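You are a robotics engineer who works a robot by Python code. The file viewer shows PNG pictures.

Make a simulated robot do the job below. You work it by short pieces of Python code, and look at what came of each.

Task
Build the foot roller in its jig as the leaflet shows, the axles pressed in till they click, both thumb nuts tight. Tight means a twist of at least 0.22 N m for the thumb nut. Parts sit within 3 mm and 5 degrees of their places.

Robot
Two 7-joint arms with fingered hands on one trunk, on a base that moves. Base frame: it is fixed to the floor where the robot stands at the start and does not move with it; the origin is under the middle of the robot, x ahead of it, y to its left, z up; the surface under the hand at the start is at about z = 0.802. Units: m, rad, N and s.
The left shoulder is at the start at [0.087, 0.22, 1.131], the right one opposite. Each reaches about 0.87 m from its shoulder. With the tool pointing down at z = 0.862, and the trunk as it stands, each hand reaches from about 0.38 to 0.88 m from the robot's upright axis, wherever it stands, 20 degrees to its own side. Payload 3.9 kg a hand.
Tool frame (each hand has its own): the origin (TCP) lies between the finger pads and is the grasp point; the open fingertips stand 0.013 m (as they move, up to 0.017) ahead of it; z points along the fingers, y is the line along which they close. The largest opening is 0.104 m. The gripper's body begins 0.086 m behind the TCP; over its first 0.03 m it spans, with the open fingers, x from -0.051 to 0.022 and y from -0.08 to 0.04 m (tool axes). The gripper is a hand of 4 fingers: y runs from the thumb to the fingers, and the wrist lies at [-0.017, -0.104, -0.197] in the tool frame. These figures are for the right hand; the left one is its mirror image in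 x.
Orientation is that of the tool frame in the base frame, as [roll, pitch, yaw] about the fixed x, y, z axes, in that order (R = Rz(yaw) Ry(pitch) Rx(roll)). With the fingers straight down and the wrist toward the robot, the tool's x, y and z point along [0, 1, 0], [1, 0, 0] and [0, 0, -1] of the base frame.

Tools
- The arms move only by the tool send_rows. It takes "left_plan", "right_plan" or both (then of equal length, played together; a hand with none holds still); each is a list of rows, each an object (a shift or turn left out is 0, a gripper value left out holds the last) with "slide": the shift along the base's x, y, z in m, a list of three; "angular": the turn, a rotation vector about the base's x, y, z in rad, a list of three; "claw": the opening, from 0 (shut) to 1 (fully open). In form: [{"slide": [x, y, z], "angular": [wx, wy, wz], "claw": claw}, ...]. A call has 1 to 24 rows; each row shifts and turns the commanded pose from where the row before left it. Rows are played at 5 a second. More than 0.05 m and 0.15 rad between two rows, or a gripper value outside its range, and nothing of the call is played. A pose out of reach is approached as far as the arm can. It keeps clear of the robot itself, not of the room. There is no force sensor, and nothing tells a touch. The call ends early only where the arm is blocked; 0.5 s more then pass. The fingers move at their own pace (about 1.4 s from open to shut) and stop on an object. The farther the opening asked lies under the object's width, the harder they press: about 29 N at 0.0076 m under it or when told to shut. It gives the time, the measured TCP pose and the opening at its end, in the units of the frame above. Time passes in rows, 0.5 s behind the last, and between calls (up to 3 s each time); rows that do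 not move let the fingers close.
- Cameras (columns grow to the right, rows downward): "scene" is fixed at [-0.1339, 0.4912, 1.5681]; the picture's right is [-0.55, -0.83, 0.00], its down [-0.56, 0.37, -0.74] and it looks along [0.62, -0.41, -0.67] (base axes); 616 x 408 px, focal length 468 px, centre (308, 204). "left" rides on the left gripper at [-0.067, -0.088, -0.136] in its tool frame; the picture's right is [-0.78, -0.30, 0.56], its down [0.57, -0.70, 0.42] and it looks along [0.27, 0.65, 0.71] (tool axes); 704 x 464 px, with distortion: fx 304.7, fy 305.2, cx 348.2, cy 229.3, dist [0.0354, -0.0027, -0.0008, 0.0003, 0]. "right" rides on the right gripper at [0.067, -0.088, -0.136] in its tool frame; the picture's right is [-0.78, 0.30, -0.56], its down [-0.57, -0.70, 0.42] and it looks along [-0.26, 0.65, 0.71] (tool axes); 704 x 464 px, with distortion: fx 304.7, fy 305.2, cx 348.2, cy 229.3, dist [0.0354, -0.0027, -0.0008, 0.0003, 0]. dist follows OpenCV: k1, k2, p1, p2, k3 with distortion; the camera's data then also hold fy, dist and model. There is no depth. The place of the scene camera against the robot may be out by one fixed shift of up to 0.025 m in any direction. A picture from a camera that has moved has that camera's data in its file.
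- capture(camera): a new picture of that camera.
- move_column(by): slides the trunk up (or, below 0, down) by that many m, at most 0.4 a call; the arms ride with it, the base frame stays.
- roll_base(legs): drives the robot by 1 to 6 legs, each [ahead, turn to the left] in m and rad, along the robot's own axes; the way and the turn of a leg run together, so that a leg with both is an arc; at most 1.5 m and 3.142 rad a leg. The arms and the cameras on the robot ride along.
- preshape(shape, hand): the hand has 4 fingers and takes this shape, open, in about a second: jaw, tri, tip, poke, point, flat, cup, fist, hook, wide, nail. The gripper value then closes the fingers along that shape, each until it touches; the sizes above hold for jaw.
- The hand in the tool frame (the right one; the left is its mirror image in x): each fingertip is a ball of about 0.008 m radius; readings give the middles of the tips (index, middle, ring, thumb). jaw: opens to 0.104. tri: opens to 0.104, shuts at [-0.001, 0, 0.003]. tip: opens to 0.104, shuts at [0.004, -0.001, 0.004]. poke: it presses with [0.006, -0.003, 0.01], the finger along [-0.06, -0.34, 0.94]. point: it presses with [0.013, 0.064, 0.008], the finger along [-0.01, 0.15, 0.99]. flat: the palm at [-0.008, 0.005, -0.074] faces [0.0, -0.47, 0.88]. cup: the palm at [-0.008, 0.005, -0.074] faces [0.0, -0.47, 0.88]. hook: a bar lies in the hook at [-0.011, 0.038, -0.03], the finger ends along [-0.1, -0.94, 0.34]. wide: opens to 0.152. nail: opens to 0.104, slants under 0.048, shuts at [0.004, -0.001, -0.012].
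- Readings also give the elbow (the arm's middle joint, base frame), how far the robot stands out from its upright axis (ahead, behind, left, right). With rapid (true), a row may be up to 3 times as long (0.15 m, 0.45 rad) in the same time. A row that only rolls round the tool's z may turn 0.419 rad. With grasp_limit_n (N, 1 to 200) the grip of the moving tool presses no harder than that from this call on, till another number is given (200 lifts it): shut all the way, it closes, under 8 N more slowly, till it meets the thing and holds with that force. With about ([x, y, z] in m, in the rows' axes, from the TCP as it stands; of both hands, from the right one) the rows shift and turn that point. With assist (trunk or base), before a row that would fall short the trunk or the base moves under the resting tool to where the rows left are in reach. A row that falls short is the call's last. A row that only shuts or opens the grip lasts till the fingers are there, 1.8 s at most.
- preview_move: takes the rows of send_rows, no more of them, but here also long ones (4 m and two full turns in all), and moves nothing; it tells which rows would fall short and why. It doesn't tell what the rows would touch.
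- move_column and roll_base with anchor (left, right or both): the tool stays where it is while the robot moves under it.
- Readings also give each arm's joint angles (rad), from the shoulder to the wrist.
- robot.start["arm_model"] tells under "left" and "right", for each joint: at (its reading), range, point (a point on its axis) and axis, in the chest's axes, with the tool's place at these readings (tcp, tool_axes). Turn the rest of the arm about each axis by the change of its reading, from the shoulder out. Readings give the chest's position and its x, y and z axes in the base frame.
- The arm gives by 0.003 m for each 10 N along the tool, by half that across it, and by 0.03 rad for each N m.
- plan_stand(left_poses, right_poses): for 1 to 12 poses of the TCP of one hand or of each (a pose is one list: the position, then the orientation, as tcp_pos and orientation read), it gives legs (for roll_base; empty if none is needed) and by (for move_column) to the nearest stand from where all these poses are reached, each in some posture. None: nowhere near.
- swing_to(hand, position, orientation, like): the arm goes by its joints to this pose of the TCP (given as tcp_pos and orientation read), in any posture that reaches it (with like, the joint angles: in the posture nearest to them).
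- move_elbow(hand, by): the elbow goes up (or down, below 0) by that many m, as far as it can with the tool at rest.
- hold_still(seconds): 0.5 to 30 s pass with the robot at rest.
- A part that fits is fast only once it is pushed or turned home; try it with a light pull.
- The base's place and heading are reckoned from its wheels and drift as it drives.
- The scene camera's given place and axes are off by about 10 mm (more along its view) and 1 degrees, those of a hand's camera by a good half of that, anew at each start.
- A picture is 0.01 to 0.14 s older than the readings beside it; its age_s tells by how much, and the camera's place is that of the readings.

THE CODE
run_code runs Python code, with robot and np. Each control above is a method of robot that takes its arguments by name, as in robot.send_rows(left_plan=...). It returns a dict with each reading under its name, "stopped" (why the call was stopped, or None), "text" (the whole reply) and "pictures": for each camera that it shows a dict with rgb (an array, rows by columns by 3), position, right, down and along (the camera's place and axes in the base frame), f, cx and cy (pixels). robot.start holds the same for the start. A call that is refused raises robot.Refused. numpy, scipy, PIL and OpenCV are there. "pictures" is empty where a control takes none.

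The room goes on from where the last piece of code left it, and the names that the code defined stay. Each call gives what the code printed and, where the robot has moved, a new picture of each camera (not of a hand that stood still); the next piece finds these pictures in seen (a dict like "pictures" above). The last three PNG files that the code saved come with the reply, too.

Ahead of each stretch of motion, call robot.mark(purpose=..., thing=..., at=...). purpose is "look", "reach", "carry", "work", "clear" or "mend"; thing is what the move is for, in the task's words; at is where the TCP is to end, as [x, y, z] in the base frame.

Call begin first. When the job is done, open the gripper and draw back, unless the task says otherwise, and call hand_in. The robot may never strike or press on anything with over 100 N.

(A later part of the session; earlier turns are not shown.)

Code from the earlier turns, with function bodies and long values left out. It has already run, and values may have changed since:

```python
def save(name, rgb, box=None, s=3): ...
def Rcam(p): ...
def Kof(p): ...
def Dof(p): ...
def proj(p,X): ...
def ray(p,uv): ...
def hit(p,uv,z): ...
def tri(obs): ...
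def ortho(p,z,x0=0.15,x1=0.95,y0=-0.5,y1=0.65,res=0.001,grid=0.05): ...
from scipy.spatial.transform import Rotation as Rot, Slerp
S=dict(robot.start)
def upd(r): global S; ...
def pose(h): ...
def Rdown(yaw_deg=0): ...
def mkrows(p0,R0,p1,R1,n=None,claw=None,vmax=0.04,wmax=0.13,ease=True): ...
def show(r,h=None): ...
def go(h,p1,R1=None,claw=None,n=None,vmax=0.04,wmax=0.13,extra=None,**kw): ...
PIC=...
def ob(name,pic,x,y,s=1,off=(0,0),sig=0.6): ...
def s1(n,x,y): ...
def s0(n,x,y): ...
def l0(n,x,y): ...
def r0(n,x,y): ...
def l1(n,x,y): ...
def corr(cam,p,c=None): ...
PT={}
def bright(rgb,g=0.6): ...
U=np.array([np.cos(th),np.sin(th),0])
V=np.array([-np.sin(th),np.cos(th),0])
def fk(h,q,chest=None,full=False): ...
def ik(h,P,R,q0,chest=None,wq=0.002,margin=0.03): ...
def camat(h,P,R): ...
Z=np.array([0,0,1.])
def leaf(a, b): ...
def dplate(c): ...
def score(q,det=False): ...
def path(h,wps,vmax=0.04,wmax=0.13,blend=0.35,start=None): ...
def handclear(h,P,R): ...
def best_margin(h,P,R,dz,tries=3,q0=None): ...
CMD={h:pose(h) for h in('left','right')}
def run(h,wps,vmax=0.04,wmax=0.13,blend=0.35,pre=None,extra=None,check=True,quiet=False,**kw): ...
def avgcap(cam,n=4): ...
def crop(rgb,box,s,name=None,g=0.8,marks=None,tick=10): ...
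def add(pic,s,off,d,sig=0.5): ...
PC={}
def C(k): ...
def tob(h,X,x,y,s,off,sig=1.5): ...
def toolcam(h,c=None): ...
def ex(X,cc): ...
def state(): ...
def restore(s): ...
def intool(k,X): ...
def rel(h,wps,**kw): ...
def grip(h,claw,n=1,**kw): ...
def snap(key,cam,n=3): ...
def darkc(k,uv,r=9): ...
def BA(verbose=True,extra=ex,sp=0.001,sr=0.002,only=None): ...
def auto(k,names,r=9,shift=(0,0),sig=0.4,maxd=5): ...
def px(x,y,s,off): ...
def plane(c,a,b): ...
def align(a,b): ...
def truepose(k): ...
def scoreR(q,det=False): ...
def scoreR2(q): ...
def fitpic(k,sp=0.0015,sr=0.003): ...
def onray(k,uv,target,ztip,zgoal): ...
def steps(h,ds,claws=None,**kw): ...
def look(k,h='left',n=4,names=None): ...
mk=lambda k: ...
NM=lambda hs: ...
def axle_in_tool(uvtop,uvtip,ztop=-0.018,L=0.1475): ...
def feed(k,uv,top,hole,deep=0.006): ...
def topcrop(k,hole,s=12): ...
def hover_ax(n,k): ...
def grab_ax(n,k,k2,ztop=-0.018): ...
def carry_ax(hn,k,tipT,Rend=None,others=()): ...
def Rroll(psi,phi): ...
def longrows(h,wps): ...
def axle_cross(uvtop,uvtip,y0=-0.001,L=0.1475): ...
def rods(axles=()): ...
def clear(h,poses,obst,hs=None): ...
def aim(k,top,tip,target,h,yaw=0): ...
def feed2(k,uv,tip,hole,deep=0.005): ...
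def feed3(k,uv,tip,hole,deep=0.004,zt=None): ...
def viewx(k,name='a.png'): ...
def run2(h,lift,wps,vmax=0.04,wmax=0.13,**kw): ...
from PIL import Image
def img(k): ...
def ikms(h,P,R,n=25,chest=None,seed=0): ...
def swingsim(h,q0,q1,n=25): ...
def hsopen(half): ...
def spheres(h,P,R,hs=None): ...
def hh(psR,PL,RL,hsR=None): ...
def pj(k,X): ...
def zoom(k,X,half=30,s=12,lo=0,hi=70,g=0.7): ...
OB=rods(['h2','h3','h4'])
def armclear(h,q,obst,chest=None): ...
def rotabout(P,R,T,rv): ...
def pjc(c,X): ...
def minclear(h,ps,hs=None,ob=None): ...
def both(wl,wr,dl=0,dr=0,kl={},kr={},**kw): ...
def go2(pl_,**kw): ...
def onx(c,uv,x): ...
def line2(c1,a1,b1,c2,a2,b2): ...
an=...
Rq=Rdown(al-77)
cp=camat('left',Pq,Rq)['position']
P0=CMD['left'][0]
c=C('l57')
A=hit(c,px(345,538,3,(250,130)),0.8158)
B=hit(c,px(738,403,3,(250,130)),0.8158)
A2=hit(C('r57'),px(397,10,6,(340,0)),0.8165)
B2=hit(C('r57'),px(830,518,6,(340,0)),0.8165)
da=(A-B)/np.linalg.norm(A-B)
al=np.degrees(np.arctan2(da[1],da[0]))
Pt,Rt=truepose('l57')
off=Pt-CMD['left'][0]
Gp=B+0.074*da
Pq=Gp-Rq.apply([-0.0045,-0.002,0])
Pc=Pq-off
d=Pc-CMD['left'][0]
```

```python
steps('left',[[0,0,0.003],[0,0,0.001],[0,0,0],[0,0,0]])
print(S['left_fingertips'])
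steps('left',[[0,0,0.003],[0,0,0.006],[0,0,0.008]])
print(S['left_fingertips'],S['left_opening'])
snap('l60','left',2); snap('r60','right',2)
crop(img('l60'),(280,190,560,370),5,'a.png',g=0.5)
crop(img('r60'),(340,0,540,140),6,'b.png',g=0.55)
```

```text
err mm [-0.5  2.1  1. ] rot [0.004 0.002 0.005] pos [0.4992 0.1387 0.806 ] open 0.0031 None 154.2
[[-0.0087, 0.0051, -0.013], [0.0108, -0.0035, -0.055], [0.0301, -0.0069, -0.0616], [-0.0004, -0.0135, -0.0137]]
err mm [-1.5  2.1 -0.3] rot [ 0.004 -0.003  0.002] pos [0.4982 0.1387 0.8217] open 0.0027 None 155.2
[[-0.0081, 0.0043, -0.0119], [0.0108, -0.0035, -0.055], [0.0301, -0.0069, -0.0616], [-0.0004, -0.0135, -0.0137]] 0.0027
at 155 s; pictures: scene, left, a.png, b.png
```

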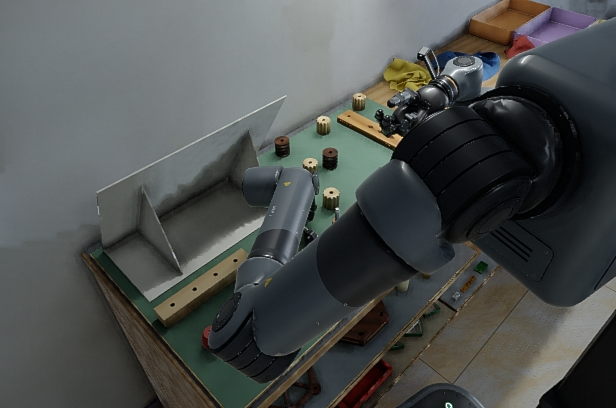

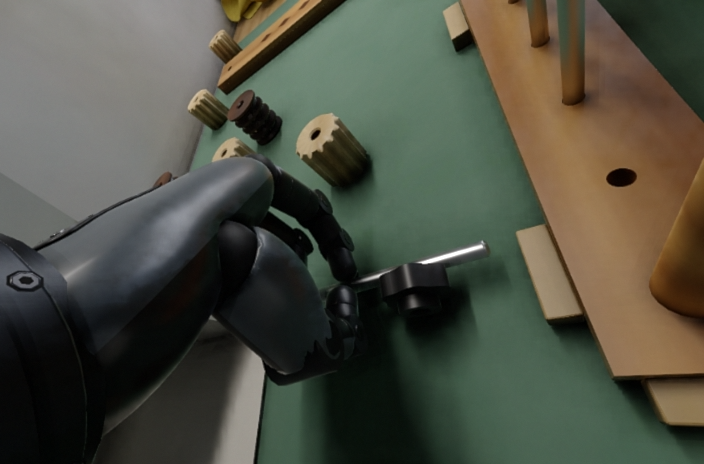

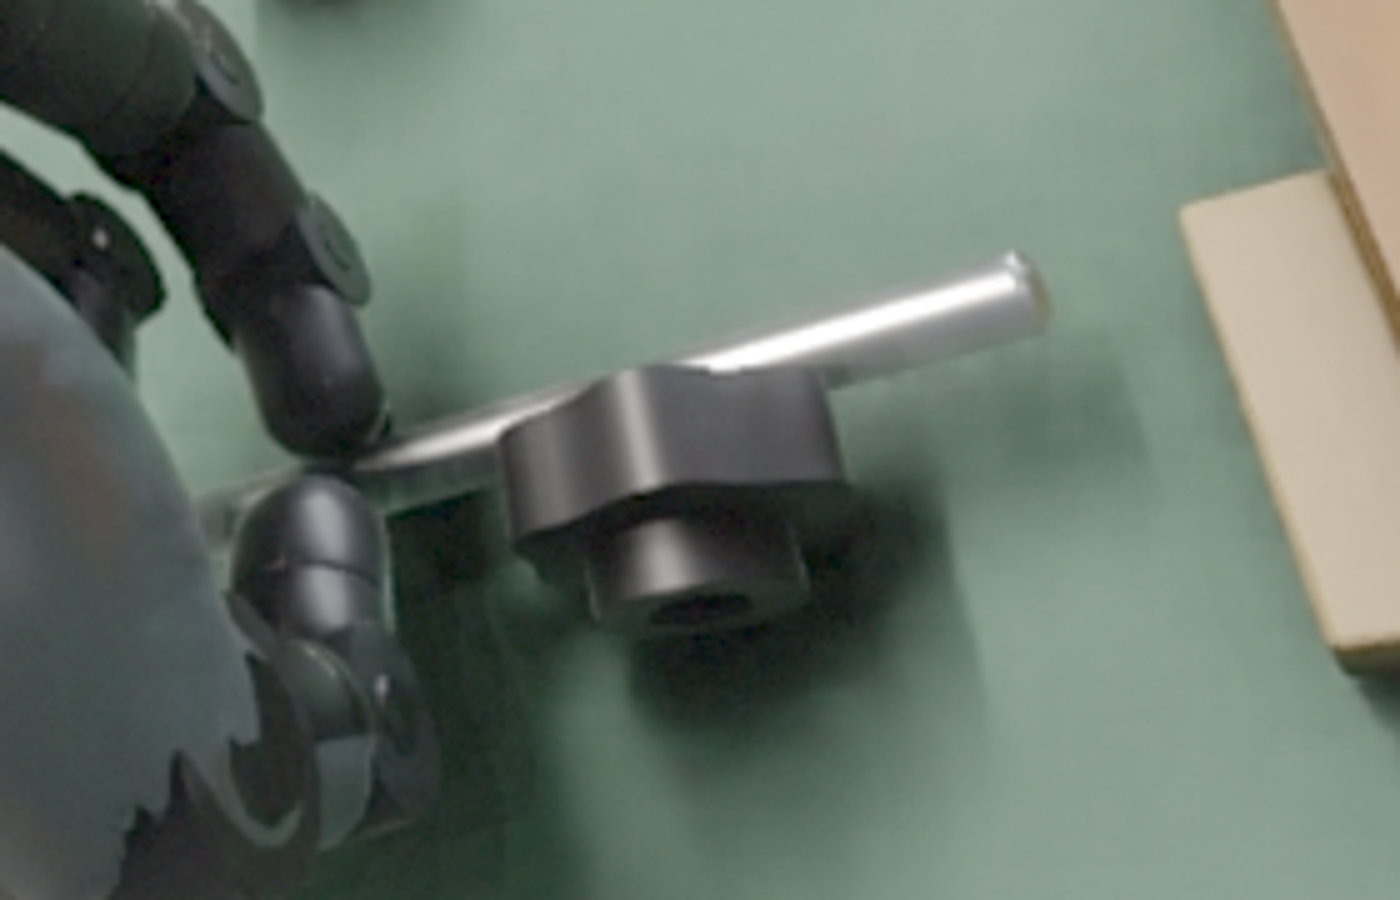

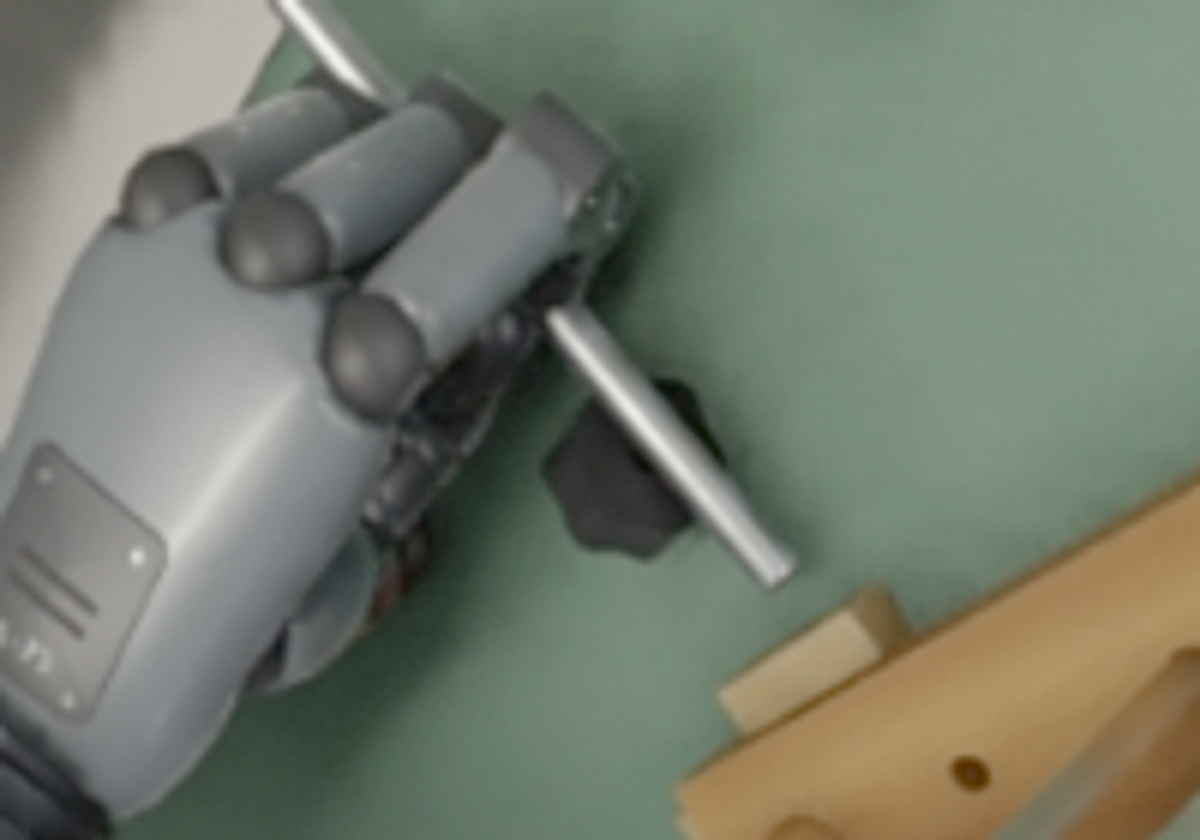

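```python
auto('l60',['h1'],r=13,sig=0.4); auto('l60',['lE','dD'],r=7,sig=0.7); fitpic('l60'); PC['r60']=PC['r53'].copy()
Pt,Rt=truepose('l60'); off=Pt-CMD['left'][0]; print(Pt,off,(Rt*CMD['left'][1].inv()).as_rotvec())
A,B,an=line2(C('l60'),px(420,457,5,(280,190)),px(1032,291,5,(280,190)),C('r60'),px(296,3,6,(340,0)),px(781,574,6,(340,0)))
At,Bt=Rt.inv().apply(A-Pt),Rt.inv().apply(B-Pt); dt=(At-Bt)/np.linalg.norm(At-Bt)
print(A,B,At,Bt,dt,np.degrees(np.arctan2(dt[1],dt[0])),np.degrees(np.arcsin(dt[2])))
print('pinch',Bt+dt*(-0.004-Bt[0])/dt[0],(-0.004-Bt[0])/dt[0],'far end',Bt+dt*0.149)
print(S['left_joint angles'])
```

```text
h1 [620.6 177.1] [ 2.5 -2.4] 420
lE [315.1 133.9] [ 0.8 -2.3] 65
dD [240.2 104.1] [ 0. -2.] 22
fit l60 [-0.5  0.7  0.5 -2.1  0.3 -1.3] res [ 0.  -0.1 -0.2  0.3  0.2  0.2]
[0.4987 0.1379 0.8222] [-0.001   0.0013  0.0002] [0.0034 0.     0.0044]
[0.4822 0.1357 0.8318] [0.4213 0.1188 0.8273] [-0.0151 -0.007  -0.0096] [-0.0757 -0.025  -0.0051] [ 0.9561  0.2845 -0.0707] 16.57090850768888 -4.0539081028553285
pinch [-0.004  -0.0037 -0.0104] 0.074961857884228 far end [ 0.0668  0.0174 -0.0157]
[0.227, 0.761, -0.717, 1.808, 0.923, -0.845, -0.356]
at 155 s; pictures: none, as the robot has not moved
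```

```python
robot.mark(purpose='mend',thing='thumb nut',at=[0.495,0.153,0.83])
n_=np.array([-0.27,0.963,0])
steps('left',[n_*0.002+[0,0,0.005],n_*0.004+[0,0,0.002],n_*0.004,n_*0.004,n_*0.002+[0,0,0.002],[0,0,0.006],[0,0,0.010],[0,0,0.012]])
print(S['left_fingertips'],S['left_opening'])
snap('l61','left',2); snap('r61','right',2)
crop(img('l61'),(280,190,560,400),5,'a.png',g=0.5)
crop(img('r61'),(320,0,540,160),6,'b.png',g=0.55)
```

```text
err mm [ 0.6  0.8 -0.2] rot [0.004 0.    0.005] pos [0.496  0.1528 0.8588] open 0.0025 None 157.2
[[-0.0081, 0.0043, -0.0119], [0.0108, -0.0035, -0.055], [0.0301, -0.0069, -0.0616], [-0.0004, -0.0135, -0.0137]] 0.0025
at 157 s; pictures: scene, left, a.png, b.png
```

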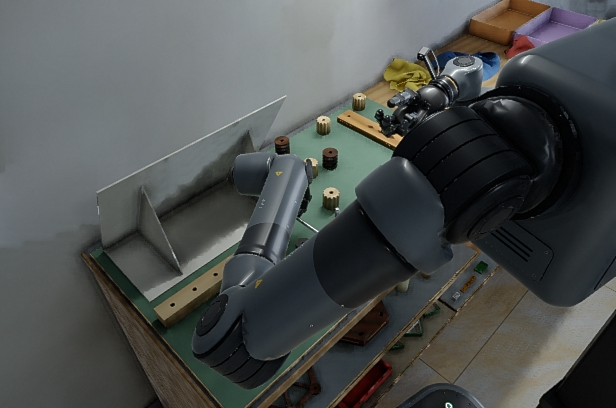

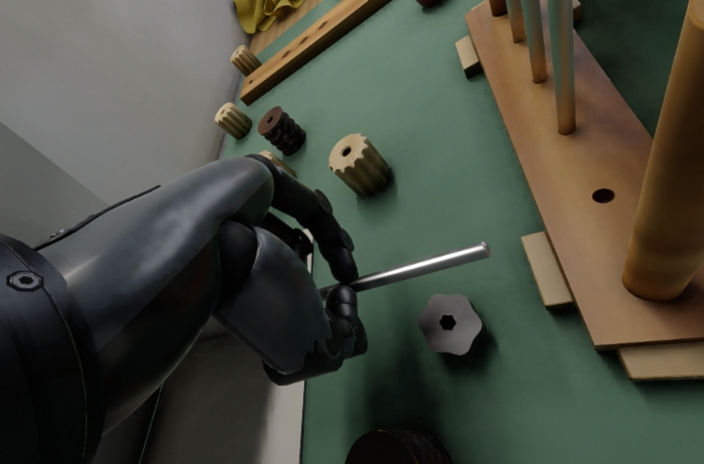

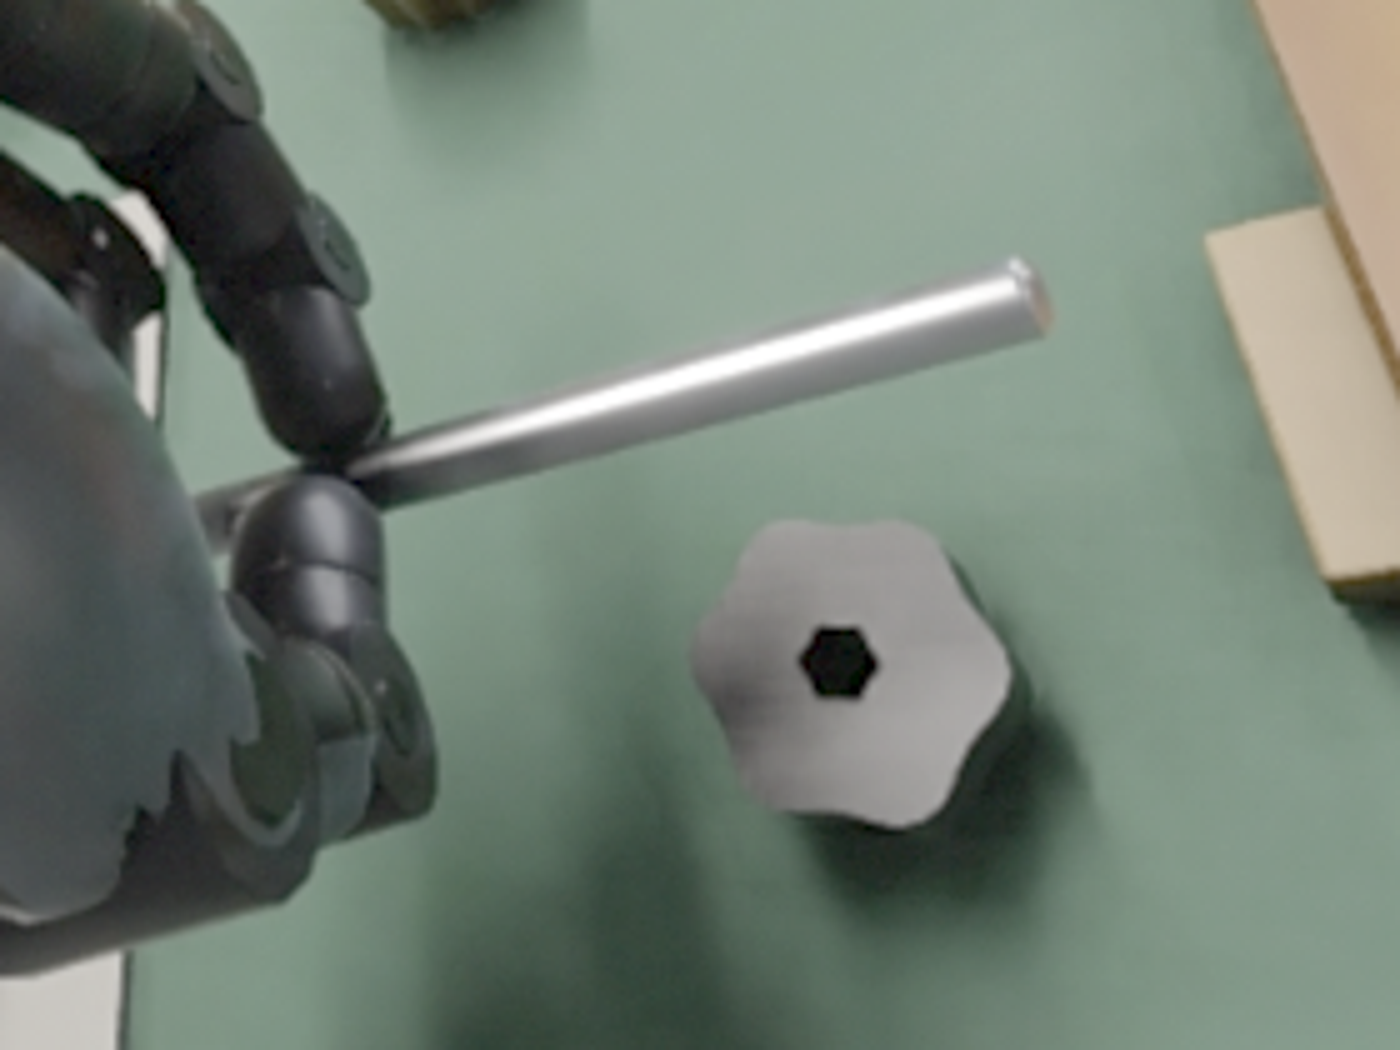

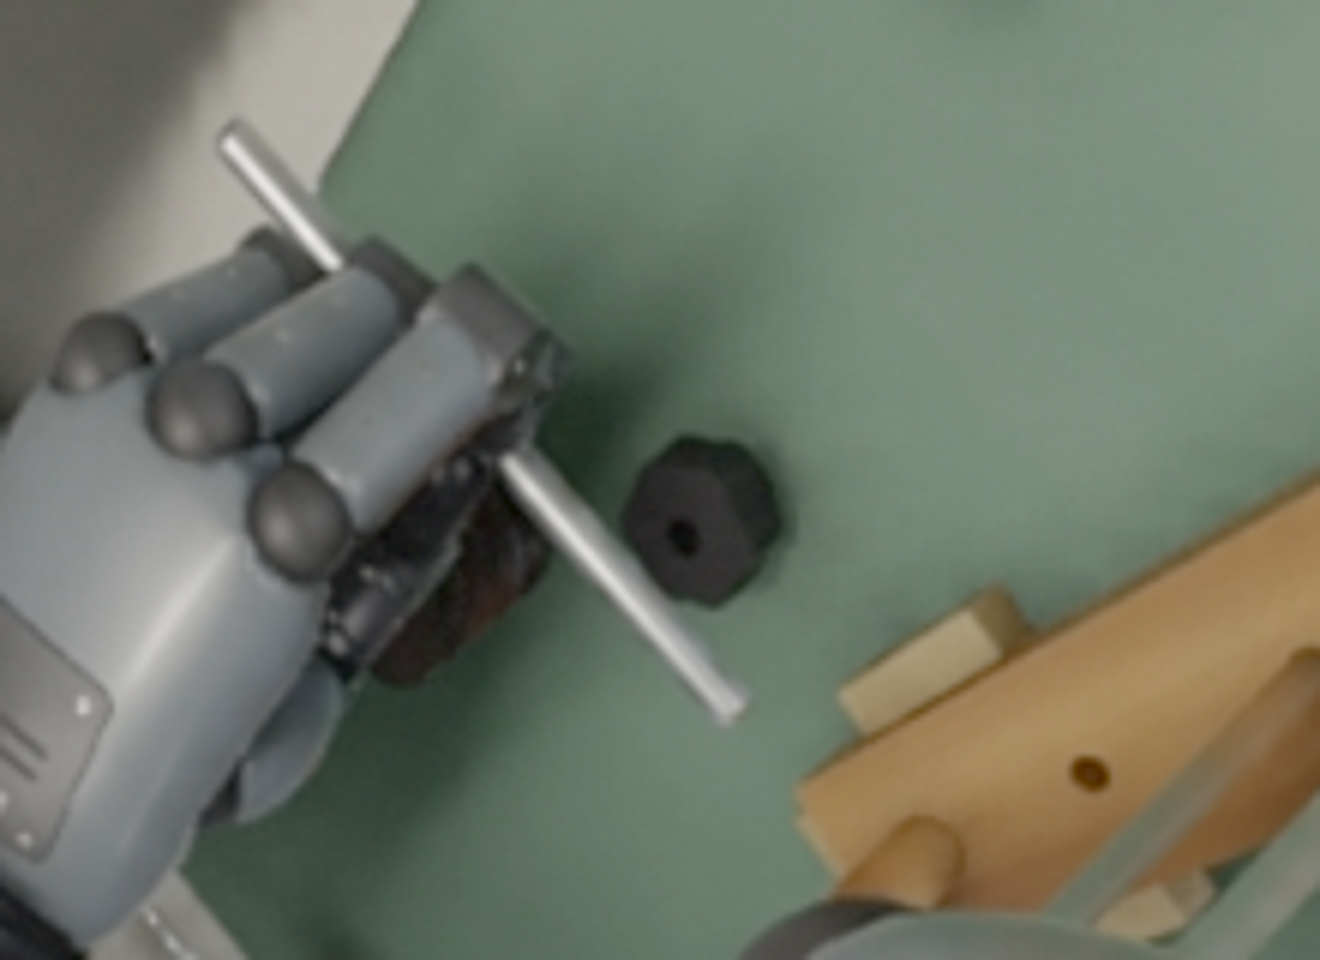

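```python
auto('l61',['h1'],r=13,sig=0.4); auto('l61',['lE','dD'],r=7,sig=0.7); fitpic('l61'); PC['r61']=PC['r53'].copy()
Pt,Rt=truepose('l61'); off=Pt-CMD['left'][0]; print(Pt,off,(Rt*CMD['left'][1].inv()).as_rotvec())
o=tri([(C('l61'),px(838,663,5,(280,190))),(C('r61'),px(683,538,6,(320,0)))]); print('nut',o); PT['nutL']=np.array([o[0][0],o[0][1],0.8306])
nl=[hit(C('l61'),px(x,y,5,(280,190)),0.8306) for x,y in [(691,662),(1010,668),(765,522),(925,822),(915,522),(770,805)]]
print('nut across lobes',[round(float(np.linalg.norm(nl[i]-nl[i+1])),4) for i in (0,2,4)],'lobe dir',np.degrees(np.arctan2(*(nl[0]-nl[1])[1::-1])))
A,B,an=line2(C('l61'),px(420,464,5,(280,190)),px(1035,296,5,(280,190)),C('r61'),px(231,134,6,(320,0)),px(733,710,6,(320,0)))
F,_,_=line2(C('r61'),px(231,134,6,(320,0)),px(733,710,6,(320,0)),C('l61'),px(420,464,5,(280,190)),px(1035,296,5,(280,190)))
Bt,Ft=Rt.inv().apply(B-Pt),Rt.inv().apply(F-Pt); dt=(Ft-Bt)/np.linalg.norm(Ft-Bt); print(Bt,Ft,np.linalg.norm(Ft-Bt),dt)
HN=np.array([(-0.008,0.005,-0.012,0.008),(-0.009,0.025,-0.014,0.008),(-0.01,0.035,-0.024,0.008),(-0.01,0.045,-0.034,0.010),(-0.011,0.041,-0.055,0.010),(-0.012,0.035,-0.077,0.014),
 (0.011,0.036,-0.03,0.011),(0.011,0.008,-0.033,0.009),(0.011,0.034,-0.077,0.014),(0.033,0.033,-0.035,0.011),(0.032,0.006,-0.038,0.009),(0.036,0.028,-0.08,0.015),
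 (0,-0.0135,-0.0137,0.008),(0,-0.027,-0.016,0.008),(0.001,-0.039,-0.02,0.009),(0.001,-0.043,-0.036,0.011),(0.001,-0.045,-0.053,0.013),(0.002,-0.04,-0.075,0.022),
 (0,-0.015,-0.105,0.03),(0.025,-0.015,-0.105,0.03),(0.013,-0.065,-0.145,0.04),(-0.067,-0.088,-0.136,0.022),(-0.04,-0.075,-0.14,0.012),(0.017,-0.104,-0.197,0.055)])
HNA=np.vstack([HN]+[[*(Bt+dt*s),0.0035] for s in np.linspace(0,0.15,7)])
def Rax(dt,head,tilt=0):
    zt=np.array([0,0,1.])-dt*dt[2]; zt/=np.linalg.norm(zt)
    hz=np.array([np.cos(np.radians(head)),np.sin(np.radians(head)),0])
    Mt=np.array([dt,zt,np.cross(dt,zt)]).T; Mw=np.array([Z,hz,np.cross(Z,hz)]).T
    R=Rot.from_matrix(Mw@Mt.T)
    return Rot.from_rotvec(-np.radians(tilt)*np.cross(Z,hz))*R
for head,tilt in [(16,0),(20,0),(24,0),(18,2),(20,2),(22,2),(20,3)]:
    R=Rax(dt,head,tilt); P=PT['h1']-R.apply(Bt)
    print(head,tilt,np.round(P,4),{k:v for k,v in clear('left',[(P,R)],OB,HN).items() if v[0]<0.02})
```

```text
h1 [603.1 195.4] [0.5 0.6] 259
lE [346.1 151.1] [-0.1 -0.6] 59
dD [269.8 119.3] [-0.3 -1.2] 22
fit l61 [ 0.1 -0.3  0.6 -2.   0.6 -2.2] res [-0.  -0.1 -0.   0.2  0.   0.4]
[0.4965 0.1525 0.8604] [0.0011 0.0005 0.0014] [0.0016 0.0001 0.0041]
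nut (array([0.4477, 0.1622, 0.8312]), [array([-1.4,  0.4]), array([0.5, 0.4])])
nut across lobes [0.035, 0.0361, 0.0351] lobe dir 3.2456804002037627
[-0.0756 -0.0255 -0.0049] [ 0.0675  0.0169 -0.0147] 0.14955916326168175 [ 0.9568  0.2832 -0.0657]
16 0 [0.3833 0.0942 0.9099] {'table': (-0.004, 21), 'postL': (-0.002, 14), 'h2': (0.002, 2)}
20 0 [0.3832 0.0949 0.9099] {'table': (-0.004, 21), 'postL': (0.0, 14), 'h2': (-0.001, 2)}
24 0 [0.3832 0.0956 0.9099] {'table': (-0.004, 21), 'postL': (0.003, 14), 'h2': (-0.003, 2)}
18 2 [0.3806 0.0937 0.9102] {'table': (-0.009, 21), 'postL': (0.001, 14), 'h2': (0.003, 2)}
20 2 [0.3806 0.094  0.9102] {'table': (-0.009, 21), 'postL': (0.003, 14), 'h2': (0.002, 2)}
22 2 [0.3806 0.0942 0.9102] {'table': (-0.009, 21), 'postL': (0.004, 14), 'h2': (0.0, 2)}
20 3 [0.3793 0.0935 0.9103] {'table': (-0.011, 21), 'postL': (0.004, 14), 'h2': (0.003, 2)}
at 157 s; pictures: none, as the robot has not moved
```

```python
from scipy.spatial.transform import Slerp
Rf=Rax(dt,20,2.5); R0=CMD['left'][1]
sl=Slerp([0,1],Rot.concatenate([R0,Rf]))
Pf=PT['h1']-Rf.apply(Bt)-0.013*U+np.array([0,0,0.014]); print(Pf)
PRr,RRr=CMD['right']
def hh2(psL,hsL,PR,RR,hsR=None):
    cr,rr=spheres('right',PR,RR,hsR); b=9
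    for P,R in psL:
        cl,rl=spheres('left',P,R,hsL); b=min(b,float((np.linalg.norm(cl[:,None]-cr[None],axis=2)-rl[:,None]-rr[None]).min()))
    return round(b,3)
sh=np.array([0.087,0.22,1.313])
def wdist(ps,sh=sh,sgn=1): return min(np.linalg.norm(P+R.apply([0.017*sgn,-0.104,-0.197])-sh) for P,R in ps)
wl=[(np.array([0.505,0.155,0.925]),sl(0.22),0.0),(np.array([0.485,0.14,1.0]),sl(0.62),0.0),(np.array([0.42,0.11,1.045]),sl(0.93),0.0),(np.array([Pf[0],Pf[1],1.035]),Rf,0.0),(Pf,Rf,0.0)]
rows,ps=path('left',wl,vmax=0.03); print(len(rows),wdist(ps),hh2(ps,HNA,PRr,RRr))
for p in ps: print(np.round(p[0],3),{k:v for k,v in clear('left',[p],OB,HNA).items() if v[0]<0.03})
pv=robot.preview_move(left_plan=rows); print(pv['text'].split('\n')[:3] if isinstance(pv,dict) else pv)
```

```text
[0.3672 0.0912 0.9243]
18 0.282794396639201 0.062
[0.495 0.152 0.859] {}
[0.497 0.153 0.871] {}
[0.501 0.154 0.896] {'studL': (0.029, 21)}
[0.503 0.154 0.919] {'studL': (0.029, 21)}
[0.502 0.152 0.938] {'studL': (0.027, 21)}
[0.497 0.149 0.953] {'studL': (0.026, 21)}
[0.493 0.146 0.969] {'studL': (0.028, 21)}
[0.489 0.143 0.984] {}
[0.483 0.139 0.999] {}
[0.468 0.132 1.012] {}
[0.451 0.124 1.023] {}
[0.434 0.116 1.035] {}
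[0.413 0.108 1.042] {}
[0.387 0.098 1.039] {'postL': (0.029, 24)}
[0.37  0.092 1.025] {'studL': (0.029, 14)}
[0.367 0.091 0.998] {'studL': (0.02, 14), 'h2': (0.027, 1)}
[0.367 0.091 0.968] {'postL': (0.015, 14), 'studL': (0.02, 14), 'h2': (0.013, 1)}
[0.367 0.091 0.939] {'table': (0.019, 21), 'postL': (0.015, 14), 'h2': (0.013, 1)}
[0.367 0.091 0.924] {'table': (0.004, 21), 'postL': (0.015, 14), 'h2': (0.013, 1)}
['every row is in reach', 'left fingertips at the last pose, as now bent (base frame): [[0.358, 0.082, 0.92], [0.313, 0.081, 0.936], [0.304, 0.085, 0.954], [0.349, 0.1, 0.921]]']
at 157 s; pictures: scene
```

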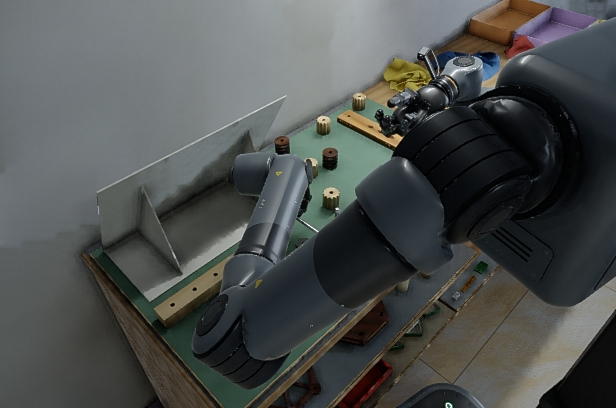

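```python
robot.mark(purpose='carry',thing='fourth axle',at=[float(v) for v in Pf])
wl=[(np.array([0.505,0.155,0.925]),sl(0.22),0.0),(np.array([0.485,0.14,1.0]),sl(0.62),0.0),(np.array([0.42,0.11,1.045]),sl(0.93),0.0),(np.array([Pf[0]+0.002,Pf[1],1.035]),Rf,0.0),(np.array([Pf[0],Pf[1],0.995]),Rf,0.0)]
run('left',wl,vmax=0.03,wmax=0.12)
print(S['left_fingertips'],S['left_opening'])
snap('l62','left',2); snap('r62','right',2)
Image.fromarray(bright(img('l62'))).resize((1408,928),Image.BICUBIC).save('b.png')
crop(img('r62'),(340,40,640,280),4,'c.png',g=0.55)
```

```text
17 rows; err mm [-0.8  1.6  2.4] rot [ 0.    -0.001  0.001]
left [0.3664 0.0928 0.9974] [ 1.644 -1.282  1.851] open 0.0011 q [-0.499, 0.691, -0.773, 2.054, -2.18, -0.733, 1.025] elb [-0.05, 0.3863, 1.0911]
t 161.5 stopped None chest [-0.0, -0.0008, 1.3025]
[[-0.0081, 0.0043, -0.0119], [0.0106, -0.0026, -0.0561], [0.03, -0.0047, -0.0628], [0.0, -0.0115, -0.0136]] 0.0011
at 162 s; pictures: scene, left, b.png, c.png
```

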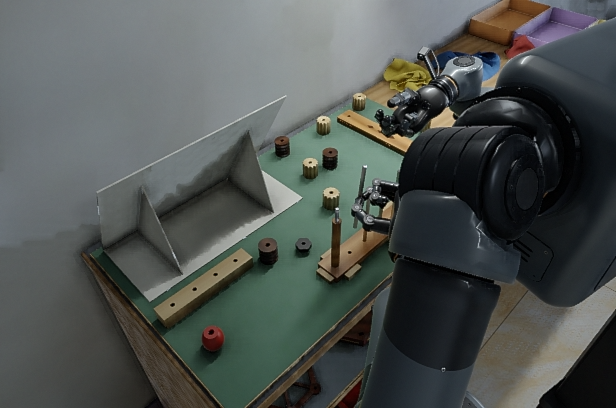

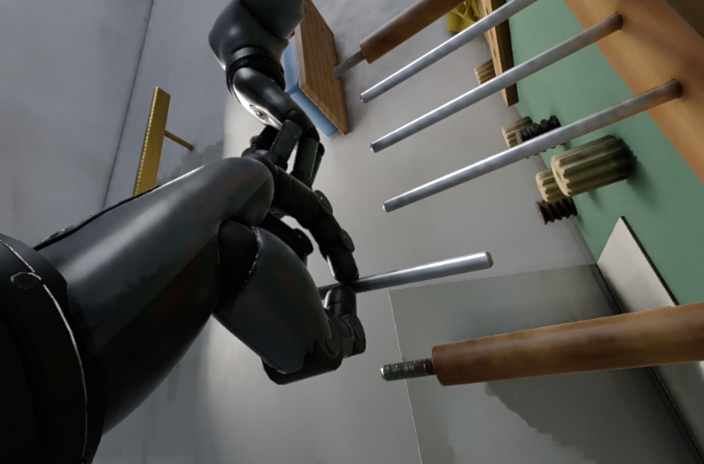

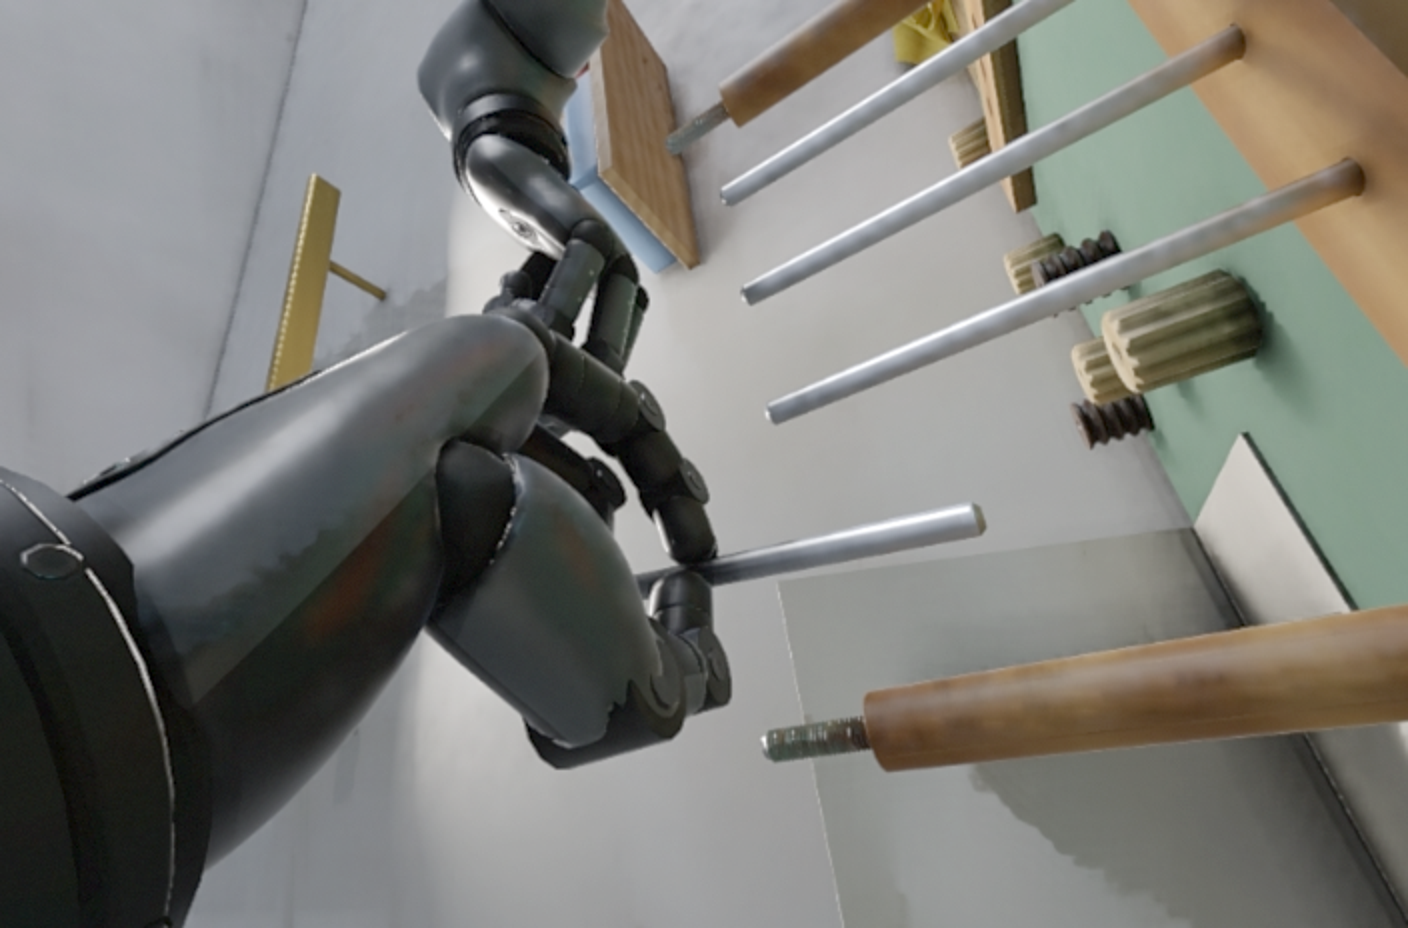

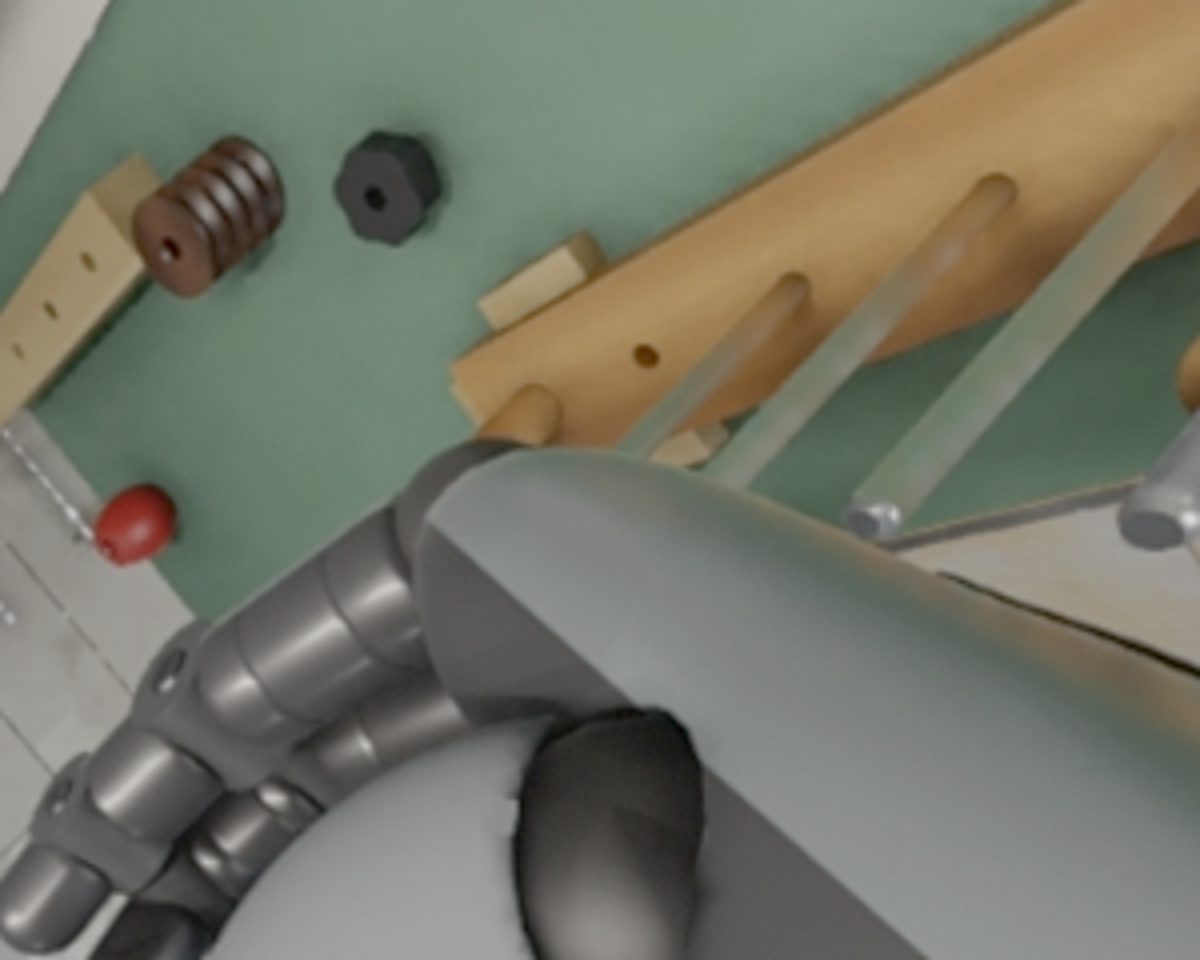

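```python
PIC['s62']=('scene',dict(seen['scene']))
Pt,Rt=CMD['left']
add('l62',2,(0,0),{'th2':(770,412),'th3':(745,296),'th4':(724,196),'studL':(764,745),'studR':(671,146)},sig=0.7)
add('l62',2,(0,0),{'h2':(1352,176),'h3':(1234,42)},sig=0.8)
fitpic('l62',sp=0.002,sr=0.003)
Pt,Rt=truepose('l62'); print(Pt,Pt-CMD['left'][0],(Rt*CMD['left'][1].inv()).as_rotvec())
m=pj('s62',[Pt+Rt.apply(Bt),Pt+Rt.apply(Ft),PT['studL'],PT['h1'],PT['h2'],PT['nutL'],PT['dF'],PT['lE']])
print(m)
crop(img('s62'),(290,150,410,285),8,'a.png',g=0.7,marks=m)
tcl=toolcam('left')
crop(img('l62'),(310,230,510,320),7,'b.png',g=0.6,marks=pjc(tcl,[Bt,Bt+dt*0.06]))
```

```text
fit l62 [-1.3  1.2  1.4  1.4 -1.4 -4.3] res [-1.6  1.1 -0.9  0.3 -0.4  1.2  1.9 -2.2 -0.5 -0.3 -0.2  0.3  1.9 -0.4]
[0.3671 0.0922 0.999 ] [-0.0001  0.0011  0.004 ] [-0.003  -0.0011 -0.0002]
[[356.1079 225.6834]
 [364.1719 167.5769]
 [337.3189 208.524 ]
 [349.3166 251.589 ]
 [364.0643 239.514 ]
 [302.9651 242.6291]
 [267.5034 244.3756]
 [330.8236 192.1044]]
at 162 s; pictures: a.png, b.png
```

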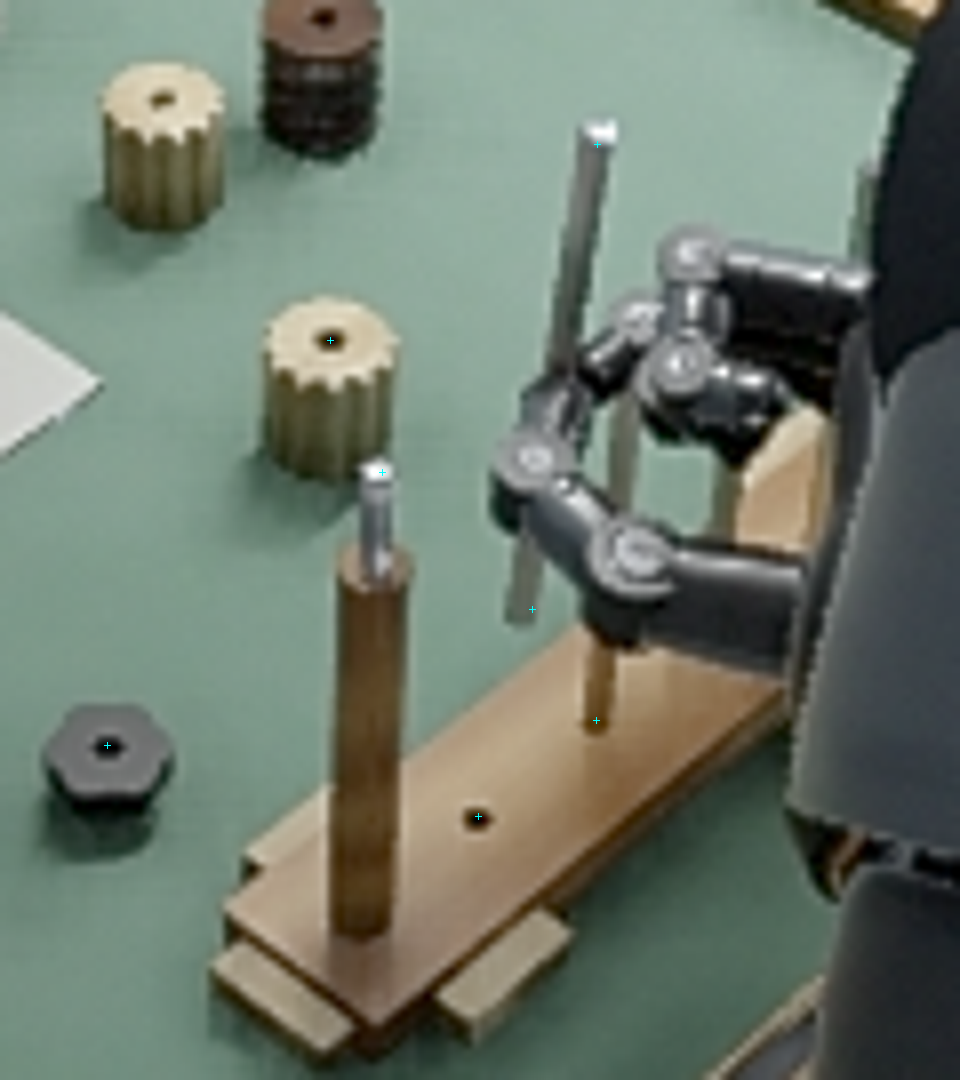

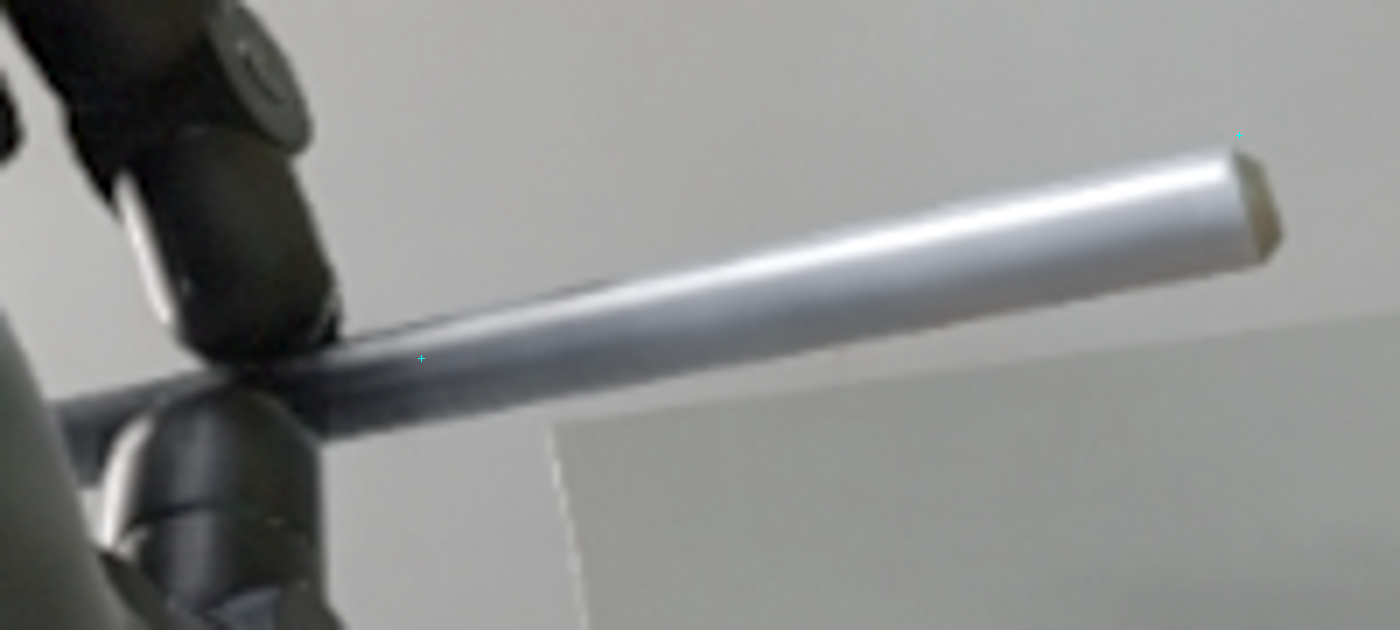

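```python
B,A,an=line2(C('l62'),px(1275,202,7,(310,230)),px(400,382,7,(310,230)),C('s62'),px(598+4,131,8,(290,150)),px(519+3,618,8,(290,150)))
d=(A-B)/np.linalg.norm(A-B); print(B,d,an,'lean U,V deg',np.degrees(d@U),np.degrees(d@V))
Bt2=Rt.inv().apply(B-Pt); dt2=Rt.inv().apply(d); print(Bt2,dt2,Bt2+dt2*0.075,Bt,dt)
print('tip rel h1 u,v,z',(B-PT['h1'])@U,(B-PT['h1'])@V,B[2]-PT['h1'][2])
print(pj('s62',[B,B+0.15*d]),px(519,618,8,(290,150)),px(598,131,8,(290,150)))
for head,tilt in [(20,0),(20,1.5),(22,1.5),(20,2.5)]:
    R=Rax(dt2,head,tilt); P=PT['h1']-R.apply(Bt2)
    print(head,tilt,np.round(P,4),{k:v for k,v in clear('left',[(P,R)],OB,HN).items() if v[0]<0.02},np.degrees((R*Rt.inv()).as_rotvec()))
```

```text
[0.3579 0.0974 0.9187] [-0.01   -0.0678  0.9976] 40.5093489157869 lean U,V deg -1.3216423702865148 -3.6986553892384864
[-0.0748 -0.0307 -0.0051] [ 0.9374  0.3438 -0.0546] [-0.0045 -0.0049 -0.0092] [-0.0756 -0.0255 -0.0049] [ 0.9568  0.2832 -0.0657]
tip rel h1 u,v,z -0.013860689023920144 0.005985821418819747 0.08796911172226296
[[354.6942 227.5325]
 [364.7659 166.2212]] [354.4375 226.8125] [364.3125 165.9375]
20 0 [0.3827 0.0946 0.9111] {'table': (-0.009, 21), 'postL': (0.001, 14), 'h2': (-0.0, 2)} [-3.8898  0.566   0.1486]
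20 1.5 [0.3807 0.0938 0.9113] {'table': (-0.012, 21), 'postL': (0.003, 14), 'h2': (0.001, 2)} [-3.3784 -0.8436  0.1033]
22 1.5 [0.3807 0.0941 0.9113] {'table': (-0.012, 21), 'postL': (0.004, 14), 'h2': (0.0, 2)} [-3.3633 -0.9025  2.1027]
20 2.5 [0.3794 0.0934 0.9114] {'table': (-0.014, 21), 'postL': (0.004, 14), 'h2': (0.003, 2)} [-3.0372 -1.7833  0.0731]
at 162 s; pictures: none, as the robot has not moved
```

```python
off=np.array([-0.0003,0.0012,0.003])
R=Rax(dt2,21,1.5); dR=Rt*CMD['left'][1].inv(); Rc=dR.inv()*R
P=PT['h1']-R.apply(Bt2)-off
run('left',[(P-0.011*U+np.array([0,0,0.035]),Rc,0.0),(P-0.003*U+np.array([0,0,0.007]),Rc,0.0)],vmax=0.02)
print(S['left_fingertips'],S['left_opening'])
def grab(n,cams=('left','right','scene'),m=1):
    for cam in cams: snap(cam[0]+str(n),cam,m)
grab(63)
PC['r63']=PC['r53'].copy()
def view3(n,X,hl=(60,40),hr=(30,25),hs=(22,18)):
    out=[];inf={}
    for cam,hw,s in (('l',hl,8),('r',hr,16),('s',hs,22)):
        k=cam+str(n)
        if k not in PIC: continue
        u,v=np.round(pj(k,X)[0]).astype(int); box=(u-hw[0],v-hw[1],u+hw[0],v+hw[1])
        crop(img(k),box,s,cam+'.png',g=0.6,marks=pj(k,[X])); inf[cam]=(s,box[:2])
    print(inf); return inf
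inf=view3(63,PT['h1'])
```

```text
6 rows; err mm [-0.6  0.9  1.4] rot [ 0.003  0.002 -0.003]
left [0.3775 0.0931 0.9167] [ 1.658 -1.225  1.853] open 0.001 q [-0.372, 0.606, -0.831, 1.737, -2.276, -0.89, 1.241] elb [-0.0207, 0.365, 1.0669]
t 163.2 stopped None chest [0.0001, -0.0007, 1.3027]
[[-0.0081, 0.0043, -0.0119], [0.0106, -0.0026, -0.0561], [0.03, -0.0047, -0.0628], [0.0, -0.0115, -0.0136]] 0.001
{'l': (8, (np.int64(443), np.int64(217))), 'r': (16, (np.int64(472), np.int64(104))), 's': (22, (np.int64(327), np.int64(234)))}
at 163 s; pictures: scene, left, l.png, r.png, s.png
```

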